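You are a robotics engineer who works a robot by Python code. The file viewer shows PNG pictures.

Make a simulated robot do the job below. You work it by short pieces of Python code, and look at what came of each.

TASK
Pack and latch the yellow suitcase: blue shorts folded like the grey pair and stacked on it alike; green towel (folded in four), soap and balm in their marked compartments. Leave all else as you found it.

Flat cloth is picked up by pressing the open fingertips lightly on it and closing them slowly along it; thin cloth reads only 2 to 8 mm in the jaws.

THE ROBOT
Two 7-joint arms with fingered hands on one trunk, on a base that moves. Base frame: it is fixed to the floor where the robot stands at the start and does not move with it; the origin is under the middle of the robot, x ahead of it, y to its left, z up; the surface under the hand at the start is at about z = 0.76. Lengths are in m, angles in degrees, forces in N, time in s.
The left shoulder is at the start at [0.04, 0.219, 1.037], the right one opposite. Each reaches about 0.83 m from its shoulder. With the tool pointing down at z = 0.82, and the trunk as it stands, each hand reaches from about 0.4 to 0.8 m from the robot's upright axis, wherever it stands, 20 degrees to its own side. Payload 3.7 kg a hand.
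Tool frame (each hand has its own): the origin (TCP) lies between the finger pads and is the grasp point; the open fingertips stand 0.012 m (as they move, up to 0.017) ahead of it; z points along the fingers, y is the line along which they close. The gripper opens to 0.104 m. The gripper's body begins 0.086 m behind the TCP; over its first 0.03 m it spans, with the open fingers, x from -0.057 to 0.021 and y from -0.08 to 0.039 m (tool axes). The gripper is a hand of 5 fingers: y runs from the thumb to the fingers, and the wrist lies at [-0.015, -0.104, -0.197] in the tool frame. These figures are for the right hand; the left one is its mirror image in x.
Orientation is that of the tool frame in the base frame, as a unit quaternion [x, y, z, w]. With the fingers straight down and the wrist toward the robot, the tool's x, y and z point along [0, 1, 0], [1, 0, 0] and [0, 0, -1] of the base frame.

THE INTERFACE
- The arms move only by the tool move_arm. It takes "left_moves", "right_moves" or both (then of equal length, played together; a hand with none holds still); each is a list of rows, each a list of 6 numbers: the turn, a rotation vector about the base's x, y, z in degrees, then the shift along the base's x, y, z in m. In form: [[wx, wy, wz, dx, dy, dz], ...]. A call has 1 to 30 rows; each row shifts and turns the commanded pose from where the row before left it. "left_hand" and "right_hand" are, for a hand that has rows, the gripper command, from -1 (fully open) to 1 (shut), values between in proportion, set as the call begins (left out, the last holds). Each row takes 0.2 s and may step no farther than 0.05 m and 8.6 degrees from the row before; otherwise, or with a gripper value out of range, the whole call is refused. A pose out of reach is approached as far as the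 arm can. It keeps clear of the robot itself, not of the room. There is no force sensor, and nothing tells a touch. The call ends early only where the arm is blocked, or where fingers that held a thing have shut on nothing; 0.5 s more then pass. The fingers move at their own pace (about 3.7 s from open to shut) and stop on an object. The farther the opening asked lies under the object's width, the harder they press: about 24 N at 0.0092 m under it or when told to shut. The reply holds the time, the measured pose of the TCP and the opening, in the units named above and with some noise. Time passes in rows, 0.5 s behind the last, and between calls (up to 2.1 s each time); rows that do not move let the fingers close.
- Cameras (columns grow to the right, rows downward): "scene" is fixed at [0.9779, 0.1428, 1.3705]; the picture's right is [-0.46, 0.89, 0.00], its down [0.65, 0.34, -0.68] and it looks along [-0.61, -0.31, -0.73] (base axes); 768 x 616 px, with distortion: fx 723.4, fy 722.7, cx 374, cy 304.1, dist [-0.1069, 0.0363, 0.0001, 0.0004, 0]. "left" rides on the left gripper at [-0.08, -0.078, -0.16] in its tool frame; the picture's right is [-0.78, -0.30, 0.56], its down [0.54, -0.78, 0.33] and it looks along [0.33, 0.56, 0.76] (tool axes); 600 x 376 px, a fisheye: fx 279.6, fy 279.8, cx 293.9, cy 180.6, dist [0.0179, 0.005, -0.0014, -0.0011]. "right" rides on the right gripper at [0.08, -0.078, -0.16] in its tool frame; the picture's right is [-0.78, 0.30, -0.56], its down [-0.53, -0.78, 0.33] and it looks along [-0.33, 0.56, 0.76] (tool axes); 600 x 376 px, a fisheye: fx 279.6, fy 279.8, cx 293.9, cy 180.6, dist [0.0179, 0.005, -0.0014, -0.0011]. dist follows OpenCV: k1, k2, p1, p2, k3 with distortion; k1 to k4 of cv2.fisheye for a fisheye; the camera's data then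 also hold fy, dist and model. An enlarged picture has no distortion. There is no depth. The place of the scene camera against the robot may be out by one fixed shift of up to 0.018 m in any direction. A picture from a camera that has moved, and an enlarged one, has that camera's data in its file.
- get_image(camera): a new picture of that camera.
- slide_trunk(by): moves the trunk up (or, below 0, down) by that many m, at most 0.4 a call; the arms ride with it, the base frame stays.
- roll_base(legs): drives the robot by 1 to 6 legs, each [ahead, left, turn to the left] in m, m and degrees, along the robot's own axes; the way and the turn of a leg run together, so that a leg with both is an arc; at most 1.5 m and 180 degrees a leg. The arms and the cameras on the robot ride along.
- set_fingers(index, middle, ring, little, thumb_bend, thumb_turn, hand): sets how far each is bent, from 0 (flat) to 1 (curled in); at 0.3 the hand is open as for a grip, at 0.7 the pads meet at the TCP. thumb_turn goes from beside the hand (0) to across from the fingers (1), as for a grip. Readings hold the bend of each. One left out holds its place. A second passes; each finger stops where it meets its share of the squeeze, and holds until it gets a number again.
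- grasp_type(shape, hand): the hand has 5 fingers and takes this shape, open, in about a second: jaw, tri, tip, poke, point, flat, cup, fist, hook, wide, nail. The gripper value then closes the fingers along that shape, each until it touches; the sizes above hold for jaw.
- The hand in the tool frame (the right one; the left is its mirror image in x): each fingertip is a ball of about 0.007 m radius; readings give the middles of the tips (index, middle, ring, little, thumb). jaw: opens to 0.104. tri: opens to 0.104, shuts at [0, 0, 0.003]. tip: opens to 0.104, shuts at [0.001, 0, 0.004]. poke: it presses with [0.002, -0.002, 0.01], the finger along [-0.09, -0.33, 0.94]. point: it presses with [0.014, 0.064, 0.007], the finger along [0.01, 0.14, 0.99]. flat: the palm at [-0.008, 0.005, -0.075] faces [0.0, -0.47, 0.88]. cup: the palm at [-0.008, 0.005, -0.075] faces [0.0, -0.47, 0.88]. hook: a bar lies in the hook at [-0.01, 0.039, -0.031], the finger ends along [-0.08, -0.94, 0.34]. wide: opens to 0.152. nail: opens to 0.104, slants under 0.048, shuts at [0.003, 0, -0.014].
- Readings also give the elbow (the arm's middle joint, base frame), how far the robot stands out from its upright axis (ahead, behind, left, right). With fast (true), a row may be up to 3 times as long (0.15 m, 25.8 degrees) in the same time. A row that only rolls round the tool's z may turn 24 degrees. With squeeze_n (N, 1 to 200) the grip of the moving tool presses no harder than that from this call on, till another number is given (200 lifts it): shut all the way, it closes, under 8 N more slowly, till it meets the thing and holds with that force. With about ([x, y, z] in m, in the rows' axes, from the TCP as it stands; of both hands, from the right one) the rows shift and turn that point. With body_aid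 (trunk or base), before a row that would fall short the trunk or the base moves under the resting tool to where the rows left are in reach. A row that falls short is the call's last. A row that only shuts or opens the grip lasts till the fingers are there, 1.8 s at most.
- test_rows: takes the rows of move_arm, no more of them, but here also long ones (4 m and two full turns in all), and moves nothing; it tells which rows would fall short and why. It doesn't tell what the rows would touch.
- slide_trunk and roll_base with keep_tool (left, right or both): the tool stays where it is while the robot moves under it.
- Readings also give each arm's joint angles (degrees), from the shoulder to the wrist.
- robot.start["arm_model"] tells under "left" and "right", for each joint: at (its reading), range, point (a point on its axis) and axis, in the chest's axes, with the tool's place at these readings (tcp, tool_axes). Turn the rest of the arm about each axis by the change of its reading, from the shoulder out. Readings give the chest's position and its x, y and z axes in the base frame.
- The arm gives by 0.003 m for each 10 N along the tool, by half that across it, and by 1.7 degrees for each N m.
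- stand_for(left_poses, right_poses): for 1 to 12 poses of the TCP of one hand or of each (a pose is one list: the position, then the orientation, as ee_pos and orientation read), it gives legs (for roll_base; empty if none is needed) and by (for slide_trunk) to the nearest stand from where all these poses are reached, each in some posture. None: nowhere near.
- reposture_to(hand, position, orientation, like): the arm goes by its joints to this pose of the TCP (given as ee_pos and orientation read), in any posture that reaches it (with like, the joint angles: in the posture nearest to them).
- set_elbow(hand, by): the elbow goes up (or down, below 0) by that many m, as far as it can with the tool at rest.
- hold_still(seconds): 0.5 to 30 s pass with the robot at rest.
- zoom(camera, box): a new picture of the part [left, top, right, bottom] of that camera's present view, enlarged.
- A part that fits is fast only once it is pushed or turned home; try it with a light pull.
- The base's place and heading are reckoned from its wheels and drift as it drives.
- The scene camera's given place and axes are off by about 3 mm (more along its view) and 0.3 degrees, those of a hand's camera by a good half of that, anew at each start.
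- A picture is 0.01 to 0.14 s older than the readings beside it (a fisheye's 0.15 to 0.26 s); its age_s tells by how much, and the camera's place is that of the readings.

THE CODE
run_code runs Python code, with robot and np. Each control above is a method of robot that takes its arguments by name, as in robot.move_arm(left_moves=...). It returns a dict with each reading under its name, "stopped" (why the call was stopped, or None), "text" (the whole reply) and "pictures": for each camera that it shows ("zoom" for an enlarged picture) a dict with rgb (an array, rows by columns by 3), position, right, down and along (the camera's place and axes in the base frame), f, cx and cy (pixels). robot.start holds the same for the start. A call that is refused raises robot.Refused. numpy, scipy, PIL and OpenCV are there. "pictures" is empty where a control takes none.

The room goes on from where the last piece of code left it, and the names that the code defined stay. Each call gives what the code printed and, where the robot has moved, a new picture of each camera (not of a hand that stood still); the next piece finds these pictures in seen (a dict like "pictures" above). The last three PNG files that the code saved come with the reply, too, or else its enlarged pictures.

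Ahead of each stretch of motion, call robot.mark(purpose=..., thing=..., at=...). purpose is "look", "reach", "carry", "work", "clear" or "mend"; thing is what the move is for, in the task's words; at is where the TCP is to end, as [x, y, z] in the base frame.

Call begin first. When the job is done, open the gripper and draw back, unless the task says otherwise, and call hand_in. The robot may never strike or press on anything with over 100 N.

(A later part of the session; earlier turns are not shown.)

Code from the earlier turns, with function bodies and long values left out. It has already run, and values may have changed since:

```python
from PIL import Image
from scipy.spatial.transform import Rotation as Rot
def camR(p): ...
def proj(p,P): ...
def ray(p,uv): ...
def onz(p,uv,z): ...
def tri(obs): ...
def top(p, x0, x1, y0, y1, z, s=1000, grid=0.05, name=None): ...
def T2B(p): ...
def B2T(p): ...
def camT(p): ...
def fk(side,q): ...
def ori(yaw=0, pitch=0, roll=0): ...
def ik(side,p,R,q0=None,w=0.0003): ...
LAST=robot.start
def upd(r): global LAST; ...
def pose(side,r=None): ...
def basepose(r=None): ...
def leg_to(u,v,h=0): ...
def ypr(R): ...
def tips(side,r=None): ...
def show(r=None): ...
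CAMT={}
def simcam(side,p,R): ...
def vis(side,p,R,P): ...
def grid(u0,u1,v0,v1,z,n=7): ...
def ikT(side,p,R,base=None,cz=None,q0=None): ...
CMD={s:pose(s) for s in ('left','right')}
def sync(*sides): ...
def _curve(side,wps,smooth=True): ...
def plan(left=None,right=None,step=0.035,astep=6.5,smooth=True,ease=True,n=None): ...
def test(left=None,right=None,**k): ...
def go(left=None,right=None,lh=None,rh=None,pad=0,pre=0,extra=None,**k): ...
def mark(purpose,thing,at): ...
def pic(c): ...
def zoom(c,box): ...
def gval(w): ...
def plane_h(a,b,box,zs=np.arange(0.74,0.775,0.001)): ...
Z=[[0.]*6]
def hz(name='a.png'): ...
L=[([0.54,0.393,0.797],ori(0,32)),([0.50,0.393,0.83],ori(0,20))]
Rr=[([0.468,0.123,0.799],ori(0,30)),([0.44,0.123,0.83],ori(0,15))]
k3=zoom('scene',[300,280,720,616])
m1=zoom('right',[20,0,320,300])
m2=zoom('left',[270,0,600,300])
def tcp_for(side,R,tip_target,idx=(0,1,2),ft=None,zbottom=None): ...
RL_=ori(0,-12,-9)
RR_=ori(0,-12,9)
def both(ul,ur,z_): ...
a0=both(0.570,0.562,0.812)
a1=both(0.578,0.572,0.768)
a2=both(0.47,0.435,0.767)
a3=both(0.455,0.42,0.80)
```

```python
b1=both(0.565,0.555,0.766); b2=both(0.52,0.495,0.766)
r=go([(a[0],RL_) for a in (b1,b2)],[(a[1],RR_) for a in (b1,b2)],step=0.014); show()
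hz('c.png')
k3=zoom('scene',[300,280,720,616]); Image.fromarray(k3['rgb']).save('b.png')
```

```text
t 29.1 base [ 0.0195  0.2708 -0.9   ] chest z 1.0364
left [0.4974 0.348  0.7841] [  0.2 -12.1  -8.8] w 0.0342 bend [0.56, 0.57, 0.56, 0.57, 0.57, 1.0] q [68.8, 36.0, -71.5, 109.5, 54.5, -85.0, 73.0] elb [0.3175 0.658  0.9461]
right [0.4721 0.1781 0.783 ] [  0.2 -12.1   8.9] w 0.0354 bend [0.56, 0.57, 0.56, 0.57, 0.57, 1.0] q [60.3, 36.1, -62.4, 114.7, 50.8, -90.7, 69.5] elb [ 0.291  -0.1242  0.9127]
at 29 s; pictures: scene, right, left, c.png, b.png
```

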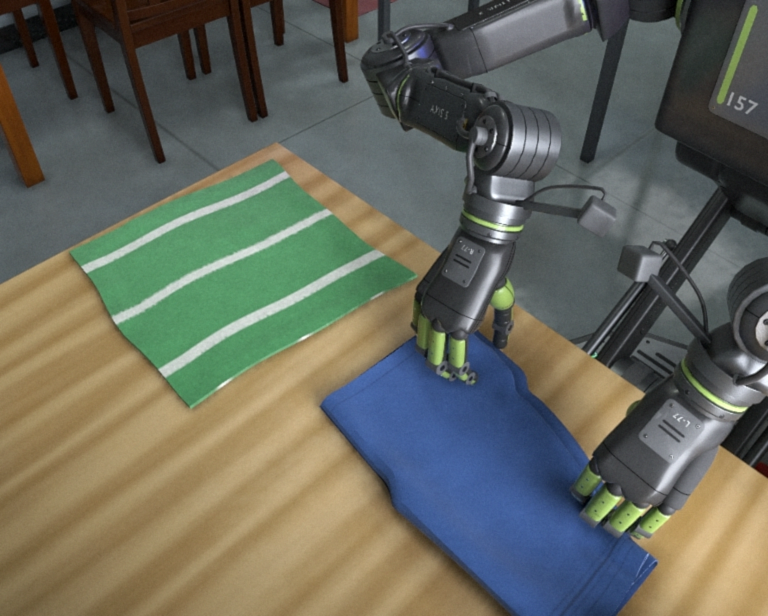

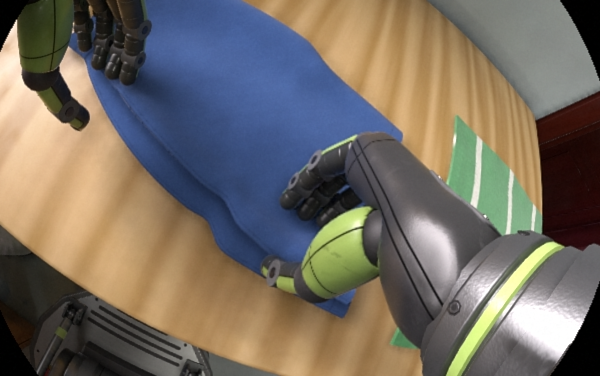

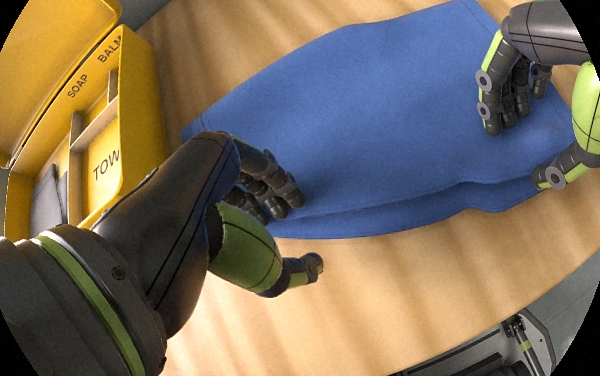

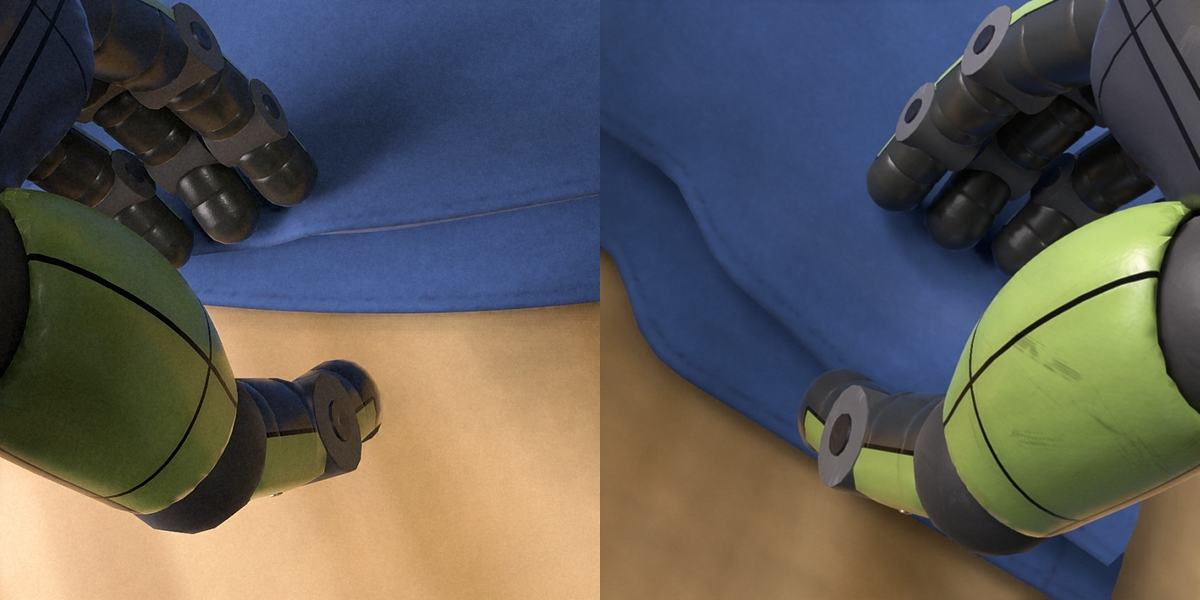

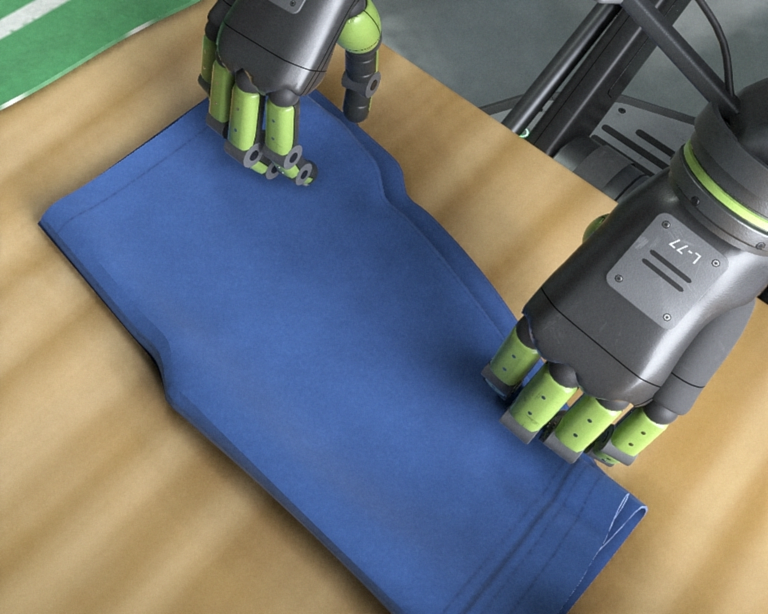

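```python
RW=ori(-90,4)
c1=both(0.505,0.475,0.785)
L=[(c1[0],RL_),([0.52,0.37,0.85],ori(-35,-4,-4)),([0.562,0.405,0.82],RW)]
Rr=[(c1[1],RR_),([0.46,0.13,0.85],ori(15,-4,4)),([0.48,0.10,0.87],ori(35,0,0))]
test(L,Rr)
for p_,R_ in L: print(ikT('left',p_,R_)[:3])
```

```text
17 rows: every row is in reach
left fingertips at the last pose, as now bent (base frame): [[0.651, 0.176, 0.818], [0.667, 0.172, 0.818], [0.683, 0.165, 0.821], [0.697, 0.159, 0.834], [0.673, 0.222, 0.815]]
right fingertips at the last pose, as now bent (base frame): [[0.509, -0.051, 0.866], [0.513, -0.067, 0.866], [0.518, -0.083, 0.87], [0.524, -0.097, 0.882], [0.462, -0.07, 0.867]]
(array([ 70.,  37., -70., 113.,  56., -87.,  75.]), np.float64(0.0), np.float64(0.0))
(array([ 73.,  41., -65., 105.,  70., -75.,  27.]), np.float64(0.0), np.float64(0.0))
(array([ 63.,  31., -45.,  72.,  93., -88., -57.]), np.float64(0.0), np.float64(0.0))
at 29 s; pictures: scene
```

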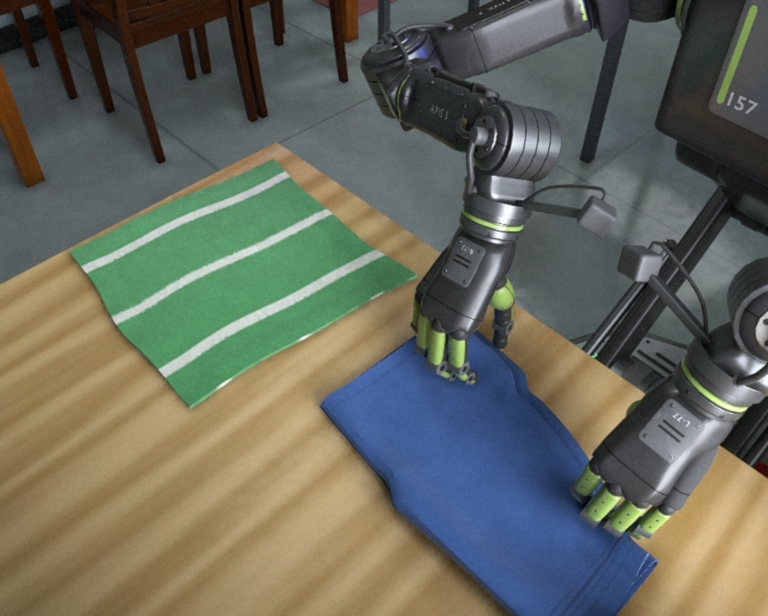

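```python
mark('reach','blue shorts',[0.562,0.405,0.772])
r=go(L,Rr,lh=gval(0.05),step=0.03); show()
S7={k:camT(v) for k,v in seen.items()} 
k3=zoom('scene',[300,280,720,616]); Image.fromarray(k3['rgb']).save('b.png')
```

```text
t 32.9 base [ 0.0195  0.2708 -0.9   ] chest z 1.0372
left [0.5634 0.4057 0.8205] [-90.    4.4   0.1] w 0.0493 bend [0.51, 0.5, 0.51, 0.51, 0.51, 1.0] q [69.7, 35.7, -58.8, 72.9, 103.2, -80.0, -58.2] elb [0.3205 0.6582 0.9551]
right [0.4803 0.0995 0.8695] [35.  -0.1  0.1] w 0.0354 bend [0.56, 0.57, 0.56, 0.57, 0.57, 1.0] q [64.6, 53.1, -52.2, 118.6, 70.1, -77.5, 22.4] elb [ 0.2427 -0.1949  0.962 ]
at 33 s; pictures: scene, right, left, b.png
```

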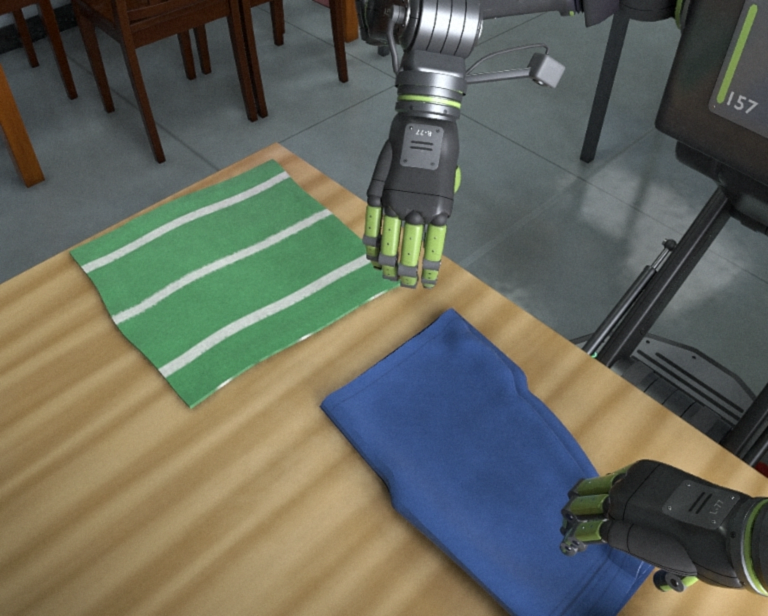

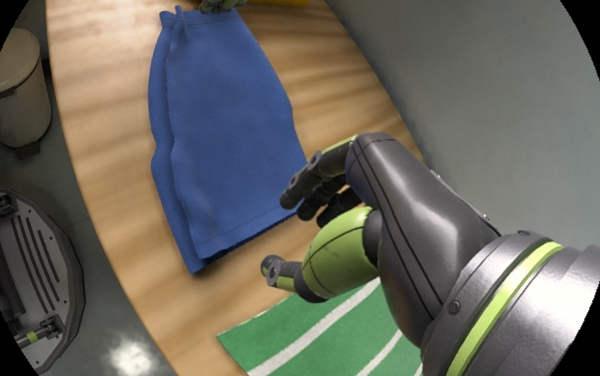

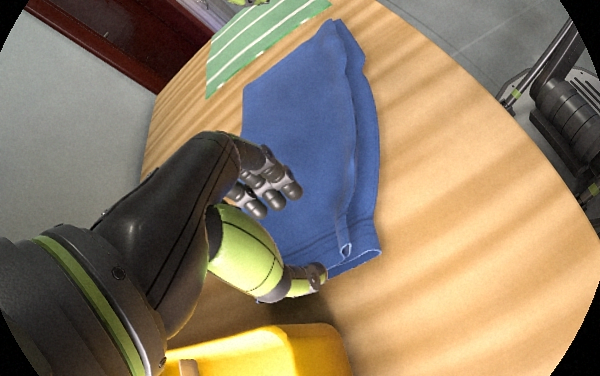

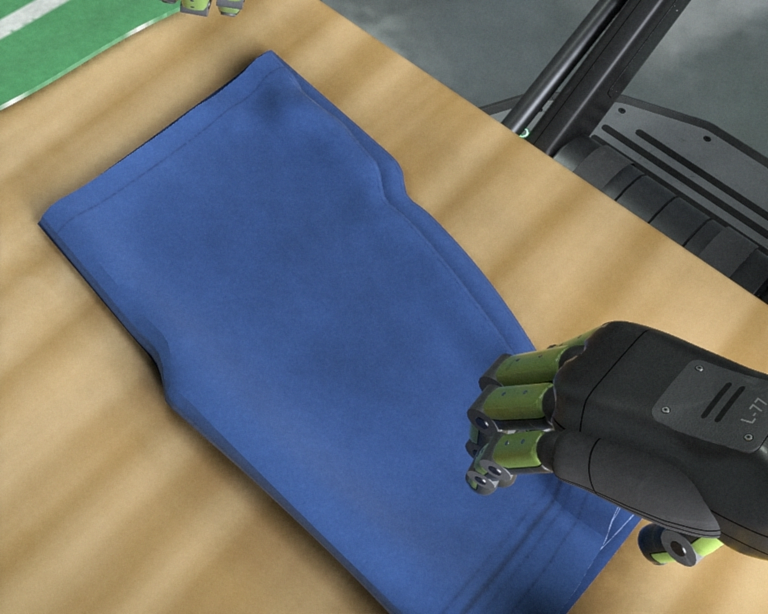

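```python
n1=zoom('left',[260,190,420,350]); n2=zoom('right',[130,0,270,100])
Image.fromarray(np.hstack([n1['rgb'],n2['rgb']])).save('b.png')
top(S7['left'],0.40,0.68,0.08,0.52,0.760,s=2000,grid=0.02,name='a.png')
top(S7['left'],0.48,0.72,0.36,0.56,0.83,s=2500,grid=0.02,name='c.png')
```

```text
at 33 s; pictures: b.png, a.png, c.png
```

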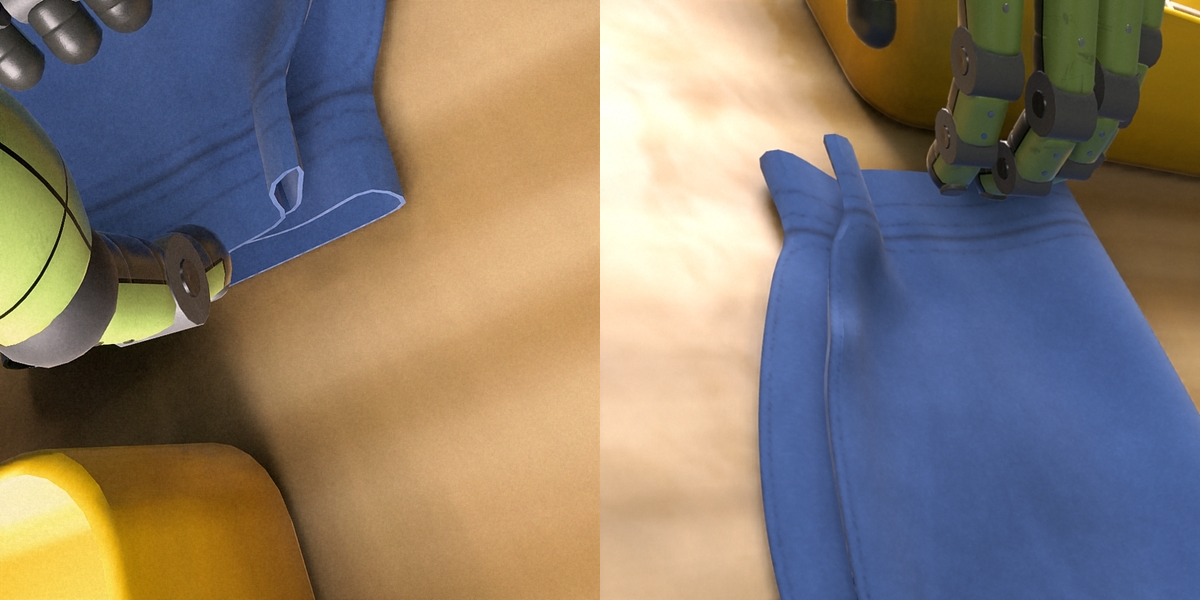

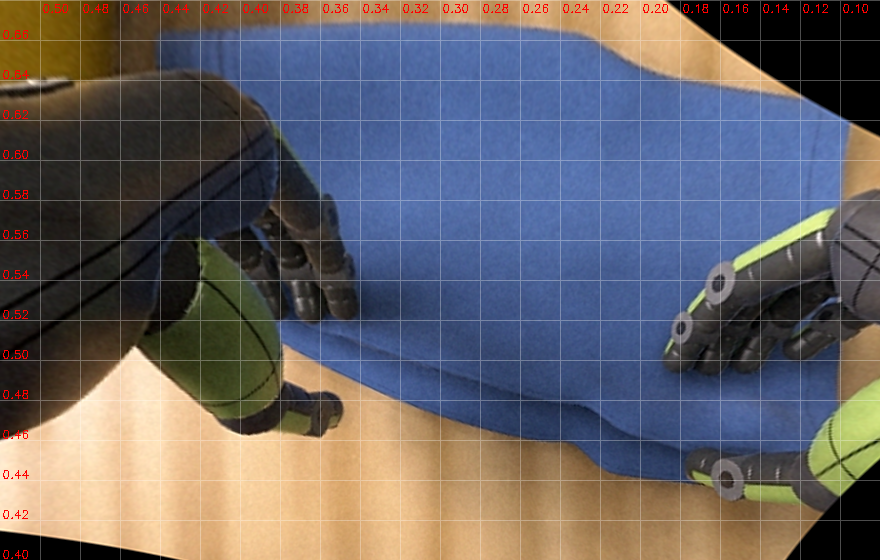

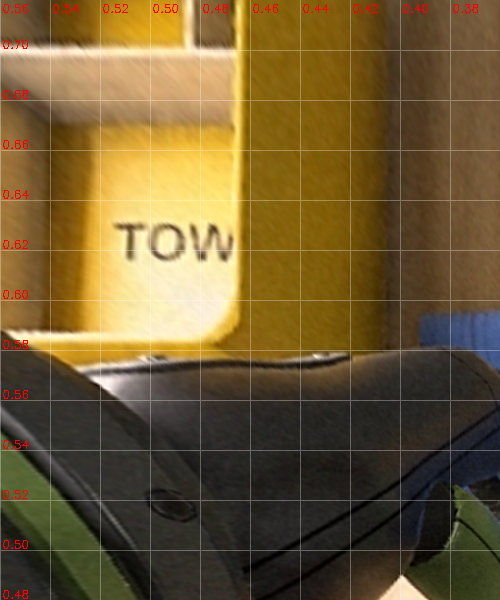

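```python
S7={k:camT(v) for k,v in seen.items()}
S7['left']=pic('left'); S7['right']=pic('right'); S7['scene']=pic('scene')
top(S7['left'],0.40,0.68,0.08,0.52,0.757,s=2000,grid=0.02,name='a.png')
top(n1,0.48,0.66,0.36,0.54,0.757,s=3500,grid=0.01,name='b.png')
top(n1,0.48,0.66,0.36,0.54,0.83,s=3500,grid=0.01,name='c.png')
```

```text
at 33 s; pictures: a.png, b.png, c.png
```

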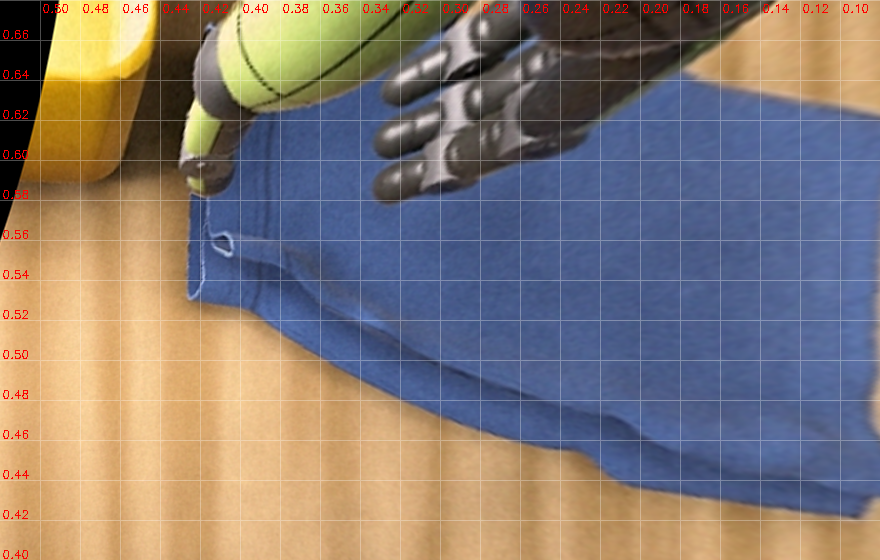

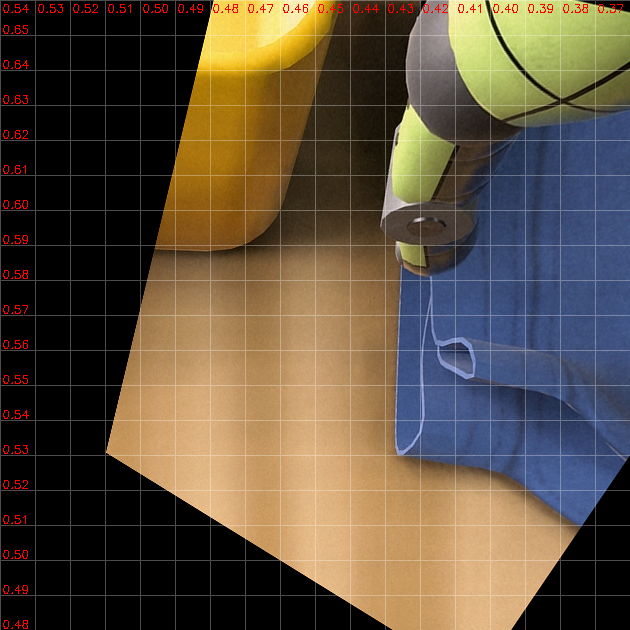

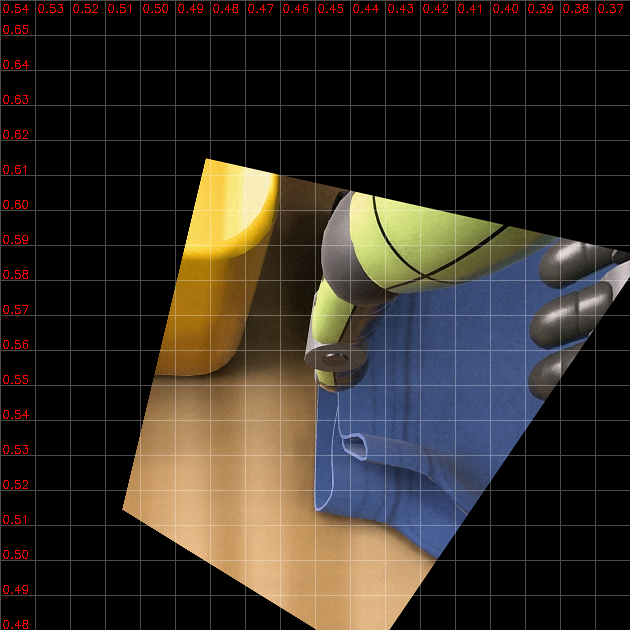

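```python
r=go([([0.572,0.398,0.79],None),([0.572,0.398,0.7685],None)],step=0.014); show(); print(tips('left'))
n1=zoom('left',[230,160,390,320])
mark('work','blue shorts',[0.572,0.398,0.77])
r=upd(robot.move_arm(left_moves=Z*2,left_hand=1)); show(); print(r['left_fingertips'])
n2=zoom('left',[230,160,390,320]); n3=zoom('right',[130,0,270,100])
Image.fromarray(np.hstack([n1['rgb'],n2['rgb'],n3['rgb']])).save('b.png')
```

```text
off left [0.0012 0.0005 0.0044] 0.4
t 34.3 base [ 0.0195  0.2708 -0.9   ] chest z 1.0373
left [0.5732 0.3985 0.7729] [-89.9   3.9   0.4] w 0.0496 bend [0.51, 0.51, 0.51, 0.51, 0.51, 1.0] q [66.1, 32.5, -59.5, 67.9, 100.7, -76.9, -62.9] elb [0.3225 0.6429 0.9351]
right [0.4797 0.0991 0.87  ] [34.9 -0.1  0.1] w 0.0354 bend [0.56, 0.57, 0.56, 0.57, 0.57, 1.0] q [64.6, 53.1, -52.3, 118.5, 70.0, -77.5, 22.4] elb [ 0.2427 -0.1949  0.962 ]
[[0.5672 0.3657 0.7711]
 [0.5843 0.3664 0.7712]
 [0.6005 0.3662 0.7751]
 [0.6154 0.3642 0.7883]
 [0.5735 0.4312 0.7676]]
t 37.2 base [ 0.0195  0.2708 -0.9   ] chest z 1.0372
left [0.5736 0.3969 0.7735] [-90.1   4.4   0.6] w 0.0015 bend [0.7, 0.7, 0.71, 0.71, 0.65, 1.0] q [65.9, 32.5, -59.3, 67.9, 100.9, -76.7, -63.2] elb [0.3226 0.643  0.934 ]
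right [0.48   0.0989 0.8698] [34.9 -0.1  0.1] w 0.0354 bend [0.56, 0.57, 0.56, 0.57, 0.57, 1.0] q [64.6, 53.1, -52.3, 118.5, 70.0, -77.5, 22.4] elb [ 0.2427 -0.1949  0.962 ]
[[-0.0084, 0.0043, 0.0041], [0.0124, 0.0069, 0.0035], [0.0279, 0.0022, 0.0009], [0.0433, 0.0023, -0.0119], [0.0025, -0.0099, 0.0013]]
at 37 s; pictures: scene, left, b.png
```

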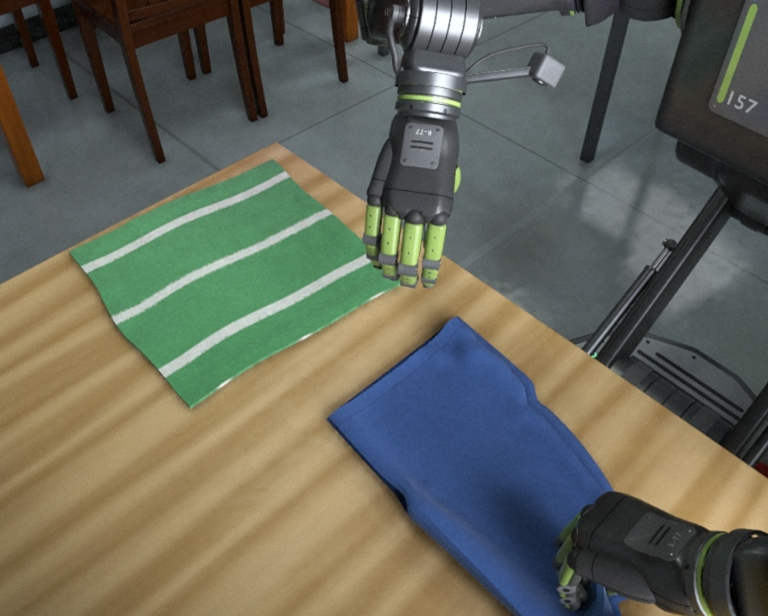

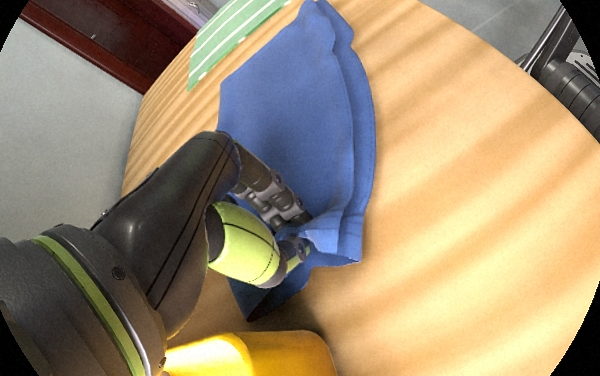

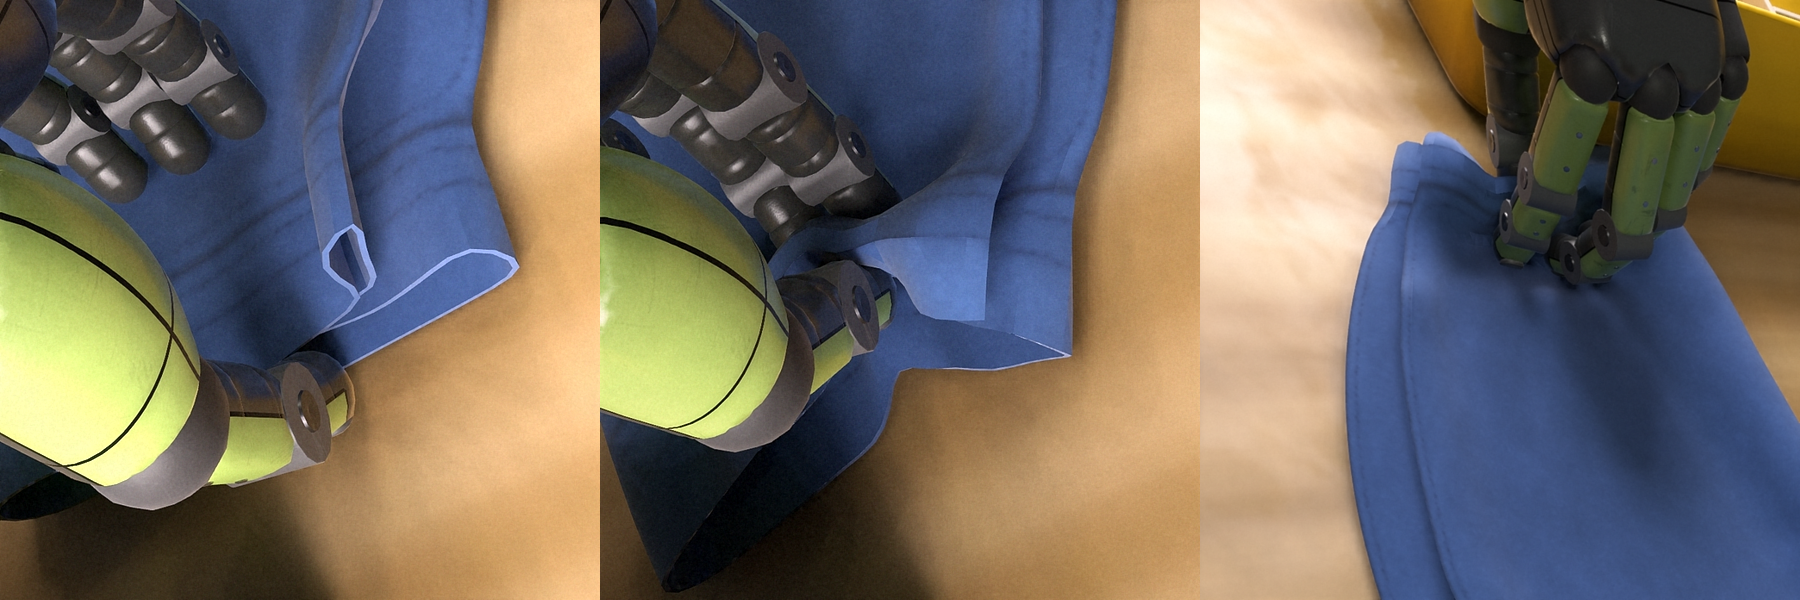

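```python
mark('carry','blue shorts',[0.572,0.36,0.87])
r=go([([0.572,0.39,0.80],None),([0.572,0.365,0.87],None)],step=0.018); show()
n2=zoom('left',[230,130,430,330]); n3=zoom('right',[110,0,310,150]); k3=zoom('scene',[300,280,720,616])
Image.fromarray(np.hstack([n2['rgb'],n3['rgb']])).save('b.png'); Image.fromarray(k3['rgb']).save('a.png')
```

```text
t 39.7 base [ 0.0195  0.2708 -0.9   ] chest z 1.036
left [0.5729 0.3658 0.87  ] [-90.1   3.9   0.3] w 0.0 bend [0.69, 0.69, 0.71, 0.71, 0.67, 1.0] q [76.3, 29.8, -59.1, 70.3, 102.5, -82.4, -52.2] elb [0.3434 0.6289 0.979 ]
right [0.4801 0.0991 0.8696] [34.9 -0.1  0.1] w 0.0354 bend [0.56, 0.57, 0.56, 0.57, 0.57, 1.0] q [66.0, 53.7, -53.8, 118.6, 70.6, -76.7, 22.8] elb [ 0.242  -0.1961  0.9661]
at 40 s; pictures: scene, left, b.png, a.png
```

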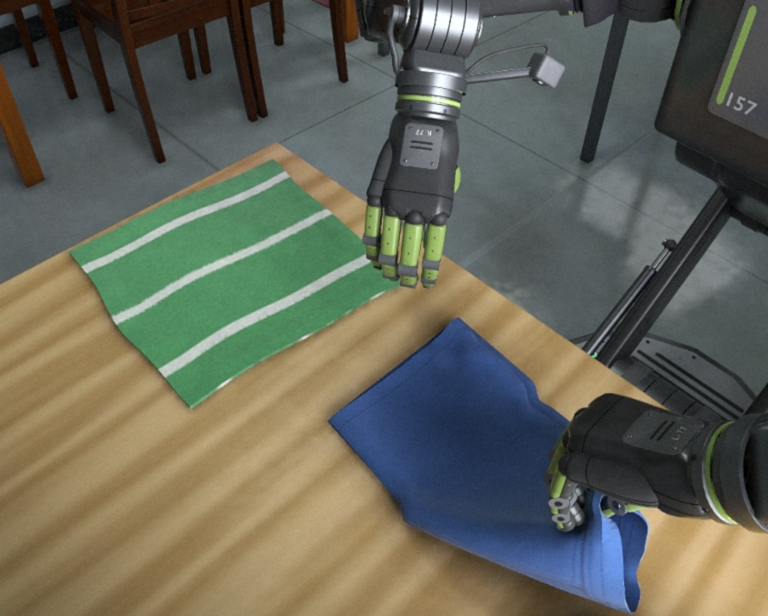

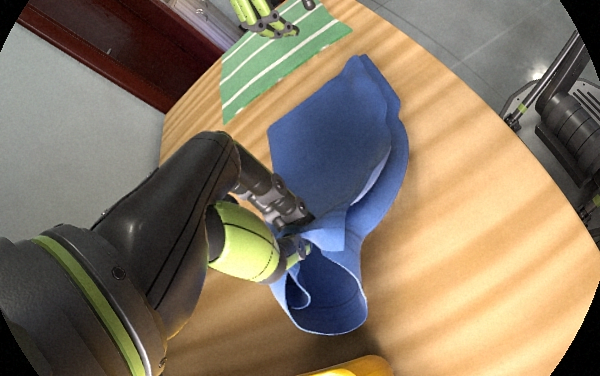

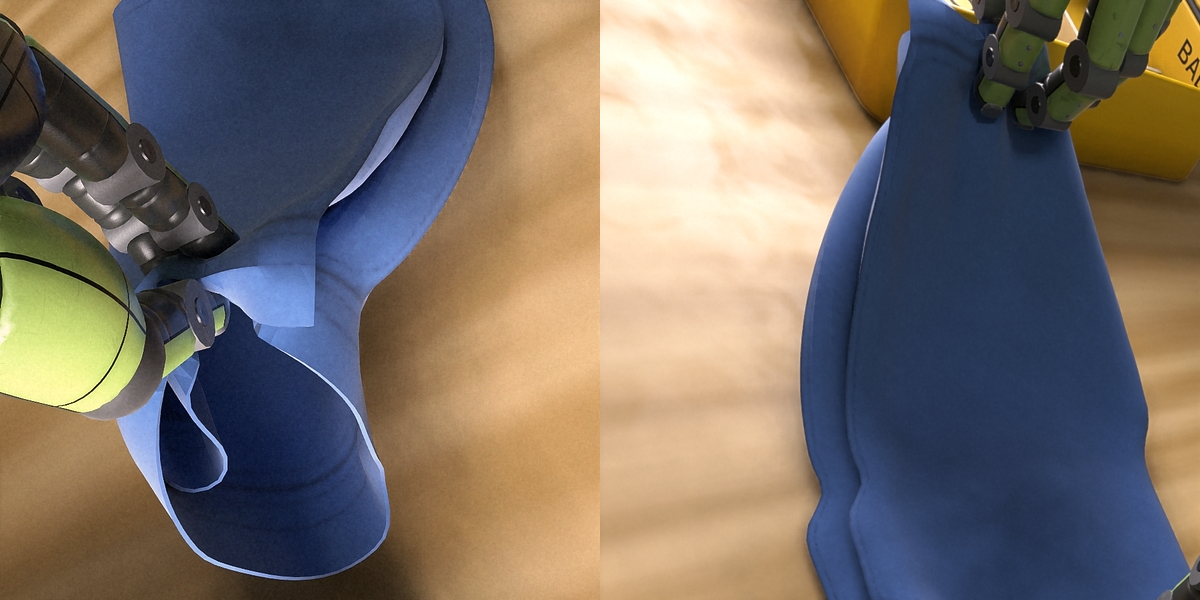

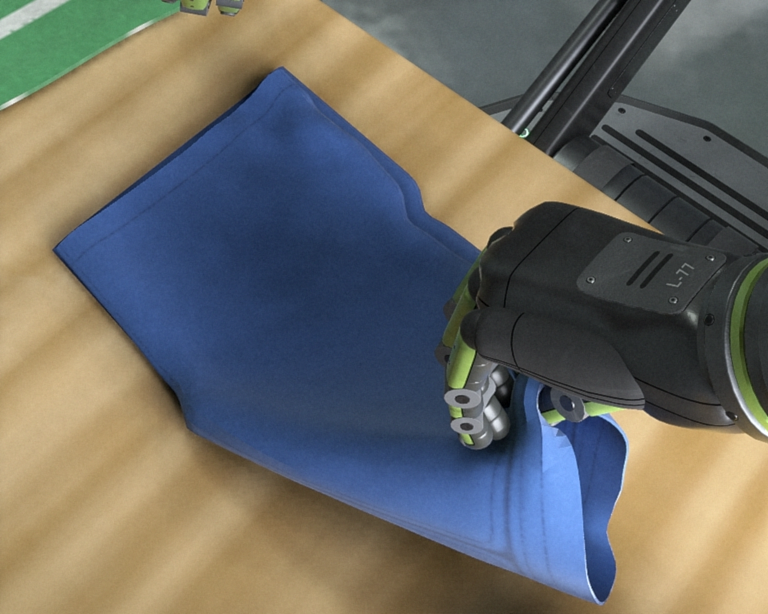

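```python
S8={'scene':pic('scene'),'left':pic('left'),'right':pic('right')}
print('hems scene',onz(k3,(53,249),0.772),onz(k3,(281,68),0.772), 'crotch',onz(k3,(188,427),0.772))
print('hems left',onz(S8['left'],(267,129),0.763),onz(S8['left'],(359,54),0.763))
for bu in (0.12,0.16):
  for pitch in (-30,-45,-60):
    print(bu,pitch,ikT('left',[0.572,0.15,0.80],ori(-90,pitch),base=[bu,0.27,-0.9])[:3],ikT('left',[0.572,0.08,0.83],ori(-90,pitch),base=[bu,0.27,-0.9])[:3])
  print(ikT('left',[0.55,0.26,0.79],ori(-90,35),base=[bu,0.27,-0.9])[:3])
  print(ikT('left',[0.66,0.82,0.81],ori(0,20),base=[bu,0.27,-0.9]))
  print(ikT('left',[0.74,0.82,0.97],ori(0,20),base=[bu,0.27,-0.9])[:3])
```

```text
hems scene [0.6329 0.1336 0.772 ] [0.4384 0.13   0.772 ] crotch [0.6535 0.2608 0.772 ]
hems left [0.6292 0.1141 0.763 ] [0.4437 0.1033 0.763 ]
0.12 -30 (array([ 83., -10., -82.,  60.,  82., -88., -20.]), np.float64(0.0), np.float64(0.0)) (array([ 92., -21., -90.,  46.,  95., -82., -22.]), np.float64(0.0084), np.float64(2.7))
0.12 -45 (array([ 87., -21., -90.,  45.,  84., -95., -24.]), np.float64(0.0036), np.float64(1.1)) (array([ 92., -21., -90.,  50.,  89., -88., -18.]), np.float64(0.0323), np.float64(10.2))
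0.12 -60 (array([  85.,  -21.,  -90.,   49.,   77., -102.,  -21.]), np.float64(0.0274), np.float64(8.2)) (array([ 91., -21., -90.,  53.,  84., -95., -16.]), np.float64(0.0571), np.float64(17.7))
(array([ 42.,  35., -50.,  98., 110., -52., -59.]), np.float64(0.0), np.float64(0.0))
(array([ 14.,  54.,  15.,  82.,  64., -56., -17.]), np.float64(0.0), np.float64(0.0), array([[0.1612, 0.4203, 1.0366],
       [0.1623, 0.4888, 1.0366],
       [0.1773, 0.5658, 0.9828],
       [0.2301, 0.7482, 0.8661],
       [0.3152, 0.7867, 0.8875],
       [0.4944, 0.8351, 0.9597],
       [0.5405, 0.835 , 0.9297]]))
(array([ 78.,  67., -51.,  62.,  81., -55., -11.]), np.float64(0.0), np.float64(0.0))
0.16 -30 (array([ 82.,  -7., -82.,  72.,  81., -89., -11.]), np.float64(0.0), np.float64(0.0)) (array([ 92., -21., -90.,  53.,  94., -83., -15.]), np.float64(0.0015), np.float64(0.5))
0.16 -45 (array([ 85., -19., -87.,  55.,  81., -99., -15.]), np.float64(0.0), np.float64(0.0)) (array([ 92., -21., -90.,  56.,  90., -90., -12.]), np.float64(0.0264), np.float64(8.3))
0.16 -60 (array([  85.,  -21.,  -90.,   55.,   79., -105.,  -14.]), np.float64(0.0211), np.float64(6.2)) (array([ 91., -21., -90.,  58.,  86., -97., -11.]), np.float64(0.0522), np.float64(16.0))
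(array([ 39.,  40., -51., 108., 108., -47., -55.]), np.float64(0.0), np.float64(0.0))
(array([ 11.,  43.,  32.,  90.,  56., -69., -23.]), np.float64(0.0), np.float64(0.0), array([[0.2012, 0.4203, 1.0366],
       [0.2023, 0.4888, 1.0366],
       [0.2172, 0.5535, 0.9685],
       [0.2673, 0.7122, 0.8202],
       [0.3421, 0.7608, 0.855 ],
       [0.4944, 0.8351, 0.9597],
       [0.5405, 0.835 , 0.9297]]))
(array([ 74.,  75., -52.,  73.,  84., -53.,  -6.]), np.float64(0.0), np.float64(0.0))
at 40 s; pictures: none, as the robot has not moved
```

```python
mark('work','blue shorts',[0.572,0.15,0.81])
r=go([([0.572,0.30,0.89],ori(-90,-10))],[([0.45,-0.06,0.89],ori(35,0))],step=0.03)
r=upd(robot.roll_base(legs=[leg_to(0.16,0.21,0)],keep_tool='left')); show()
def resync():
    # readings taken just after a drive still swing; take the place of the hand cameras from new pictures
    for s in ('left','right'):
        c=pic(s); o,ax=CAMT[s]
        A=np.array(ax).T; B=np.array([c[k] for k in ('right','down','along')]).T
        R=Rot.from_matrix(B@np.linalg.inv(A)).as_matrix(); CMD[s]=(c['position']-R@o,R)
        print('resync',s,CMD[s][0],ypr(R))
resync()
```

```text
t 45.8 base [ 0.1544  0.2135 -0.2   ] chest z 1.0356
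left [0.5684 0.3004 0.8906] [-90.  -10.1   0.4] w 0.0 bend [0.69, 0.69, 0.71, 0.71, 0.67, 1.0] q [80.1, 38.3, -64.3, 107.1, 98.1, -85.8, -22.0] elb [0.4544 0.6136 0.9999]
right [ 0.5898 -0.1142  0.8905] [35.6  0.  -0.3] w 0.0354 bend [0.56, 0.57, 0.56, 0.57, 0.57, 1.0] q [58.2, 80.1, -44.3, 113.9, 93.3, -68.1, -4.2] elb [ 0.2612 -0.3179  1.0119]
resync left [0.5668 0.3004 0.8904] [-90.0052 -10.0073   0.283 ]
resync right [ 0.5899 -0.1143  0.8902] [35.5583  0.061  -0.1287]
at 46 s; pictures: scene, right, left
```

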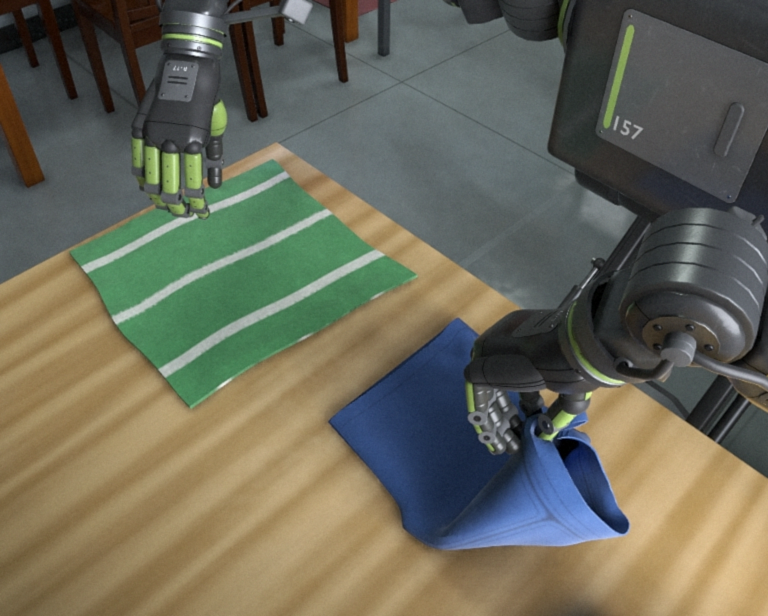

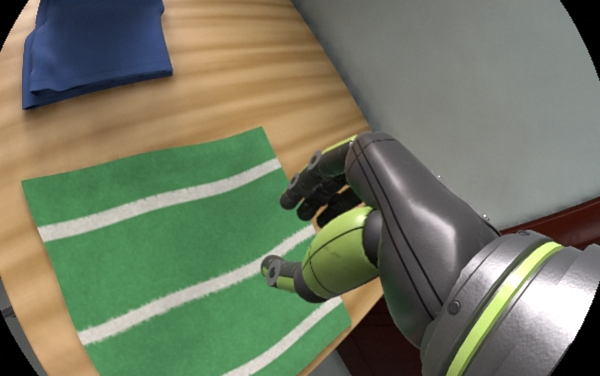

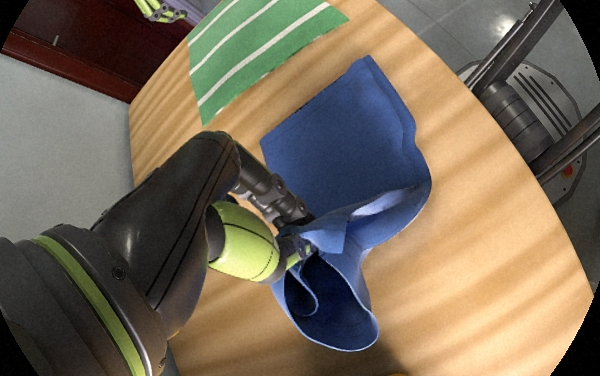

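```python
L=[([0.572,0.22,0.882],ori(-90,-25)),([0.572,0.165,0.835],ori(-90,-40))]
test(L)
r=go(L,step=0.02); show()
k3=zoom('scene',[260,240,680,576]); n2=zoom('left',[230,100,460,330]); n3=zoom('right',[0,0,220,160])
Image.fromarray(np.hstack([n2['rgb'],n3['rgb']])).save('b.png'); Image.fromarray(k3['rgb']).save('a.png')
```

```text
6 rows: every row is in reach
left fingertips at the last pose, as now bent (base frame): [[0.59, -0.03, 0.829], [0.606, -0.038, 0.827], [0.622, -0.042, 0.834], [0.634, -0.056, 0.843], [0.602, -0.026, 0.839]]
t 48.2 base [ 0.1543  0.2135 -0.2   ] chest z 1.0357
left [0.574  0.165  0.8344] [-89.5 -40.    0.6] w 0.0 bend [0.7, 0.69, 0.72, 0.71, 0.67, 1.0] q [87.6, -1.3, -83.6, 78.4, 85.3, -98.6, -10.5] elb [0.5127 0.404  1.025 ]
right [ 0.5901 -0.1142  0.8903] [35.6  0.  -0.3] w 0.0354 bend [0.56, 0.57, 0.56, 0.57, 0.57, 1.0] q [58.3, 80.0, -44.3, 114.0, 93.1, -68.3, -3.9] elb [ 0.2619 -0.3178  1.012 ]
at 48 s; pictures: scene, left, b.png, a.png
```

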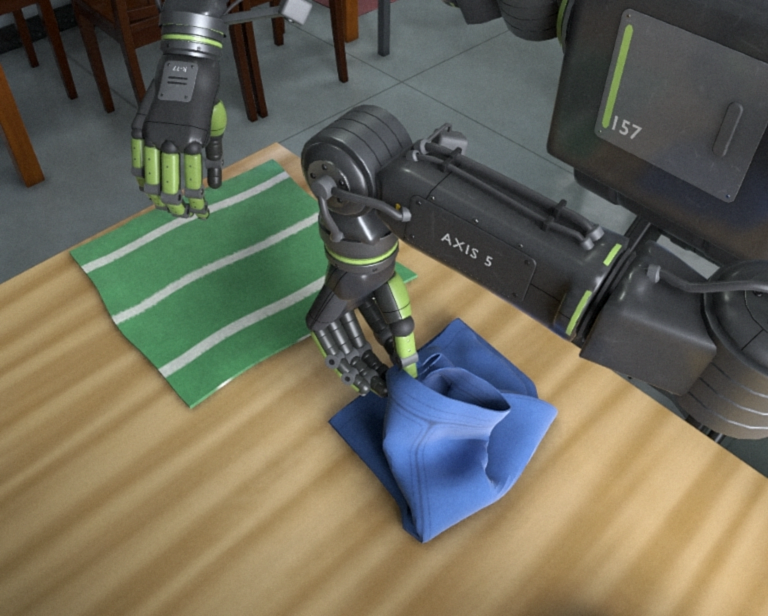

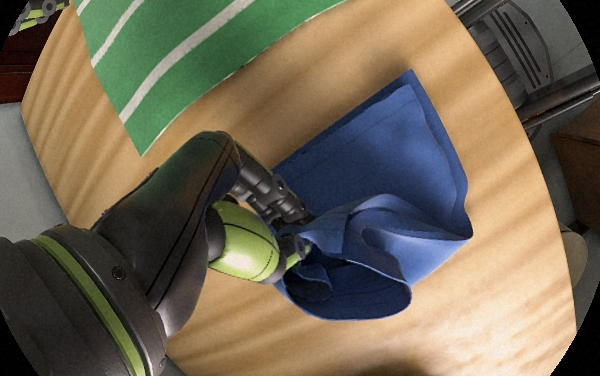

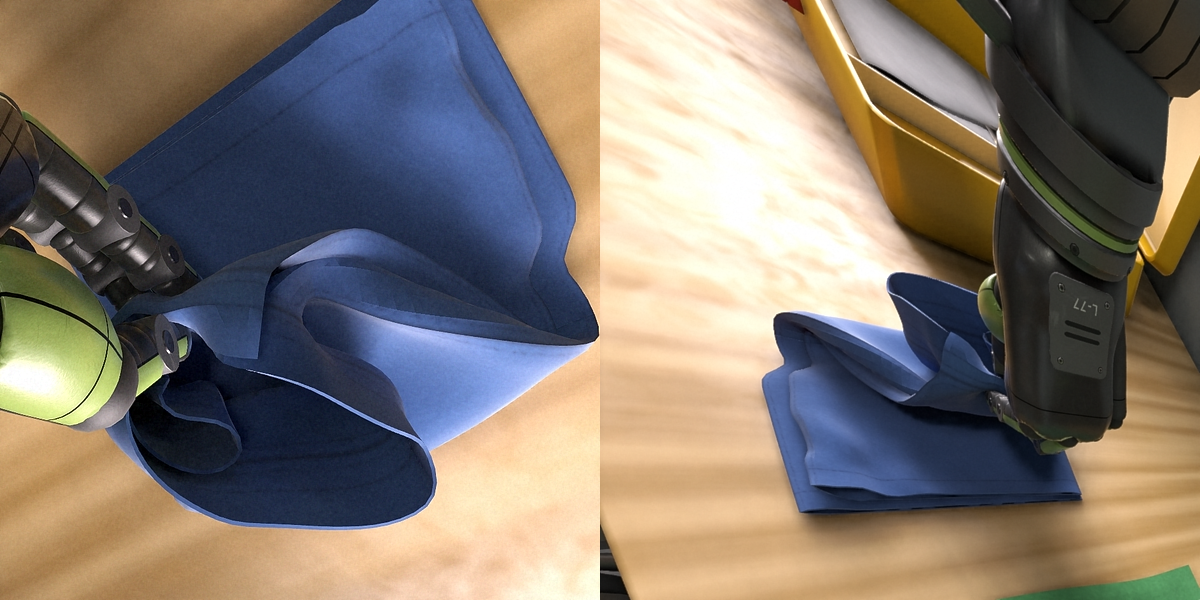

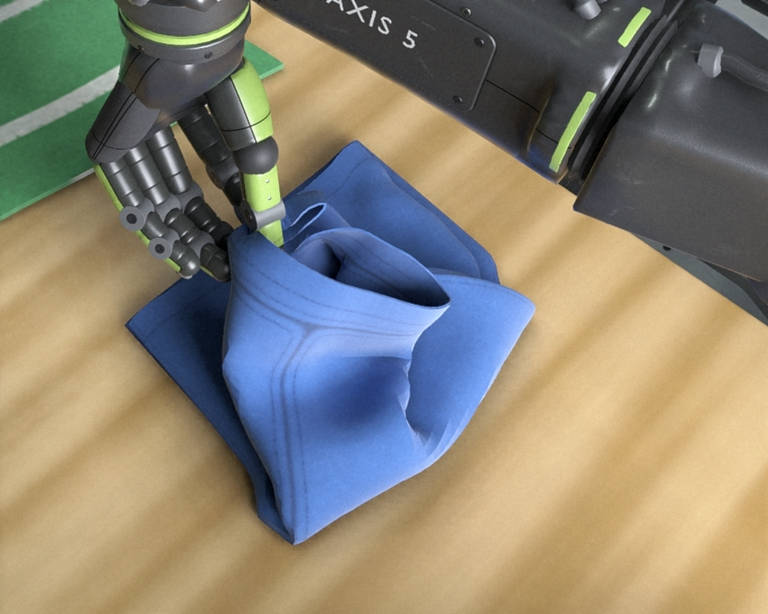

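```python
L=[([0.570,0.135,0.802],ori(-90,-55))]
test(L)
r=go(L,step=0.015); show()
k3=zoom('scene',[260,240,680,576]); n2=zoom('left',[230,100,480,350]); n3=zoom('right',[0,0,220,160])
Image.fromarray(np.hstack([n2['rgb'],n3['rgb']])).save('b.png'); Image.fromarray(k3['rgb']).save('a.png')
```

```text
4 rows: every row is in reach
left fingertips at the last pose, as now bent (base frame): [[0.579, -0.057, 0.797], [0.595, -0.064, 0.794], [0.61, -0.069, 0.802], [0.622, -0.085, 0.808], [0.59, -0.055, 0.808]]
t 49.5 base [ 0.1543  0.2135 -0.2   ] chest z 1.0358
left [0.5722 0.135  0.8019] [-89.9 -55.    0.2] w 0.0 bend [0.7, 0.69, 0.72, 0.71, 0.67, 1.0] q [87.8, -18.1, -94.3, 57.0, 85.4, -103.1, -15.2] elb [0.4915 0.313  1.0231]
right [ 0.59   -0.1143  0.8902] [35.6  0.  -0.3] w 0.0354 bend [0.56, 0.57, 0.56, 0.57, 0.57, 1.0] q [58.3, 79.9, -44.3, 114.0, 93.0, -68.4, -3.8] elb [ 0.263  -0.3173  1.0118]
at 50 s; pictures: scene, left, b.png, a.png
```

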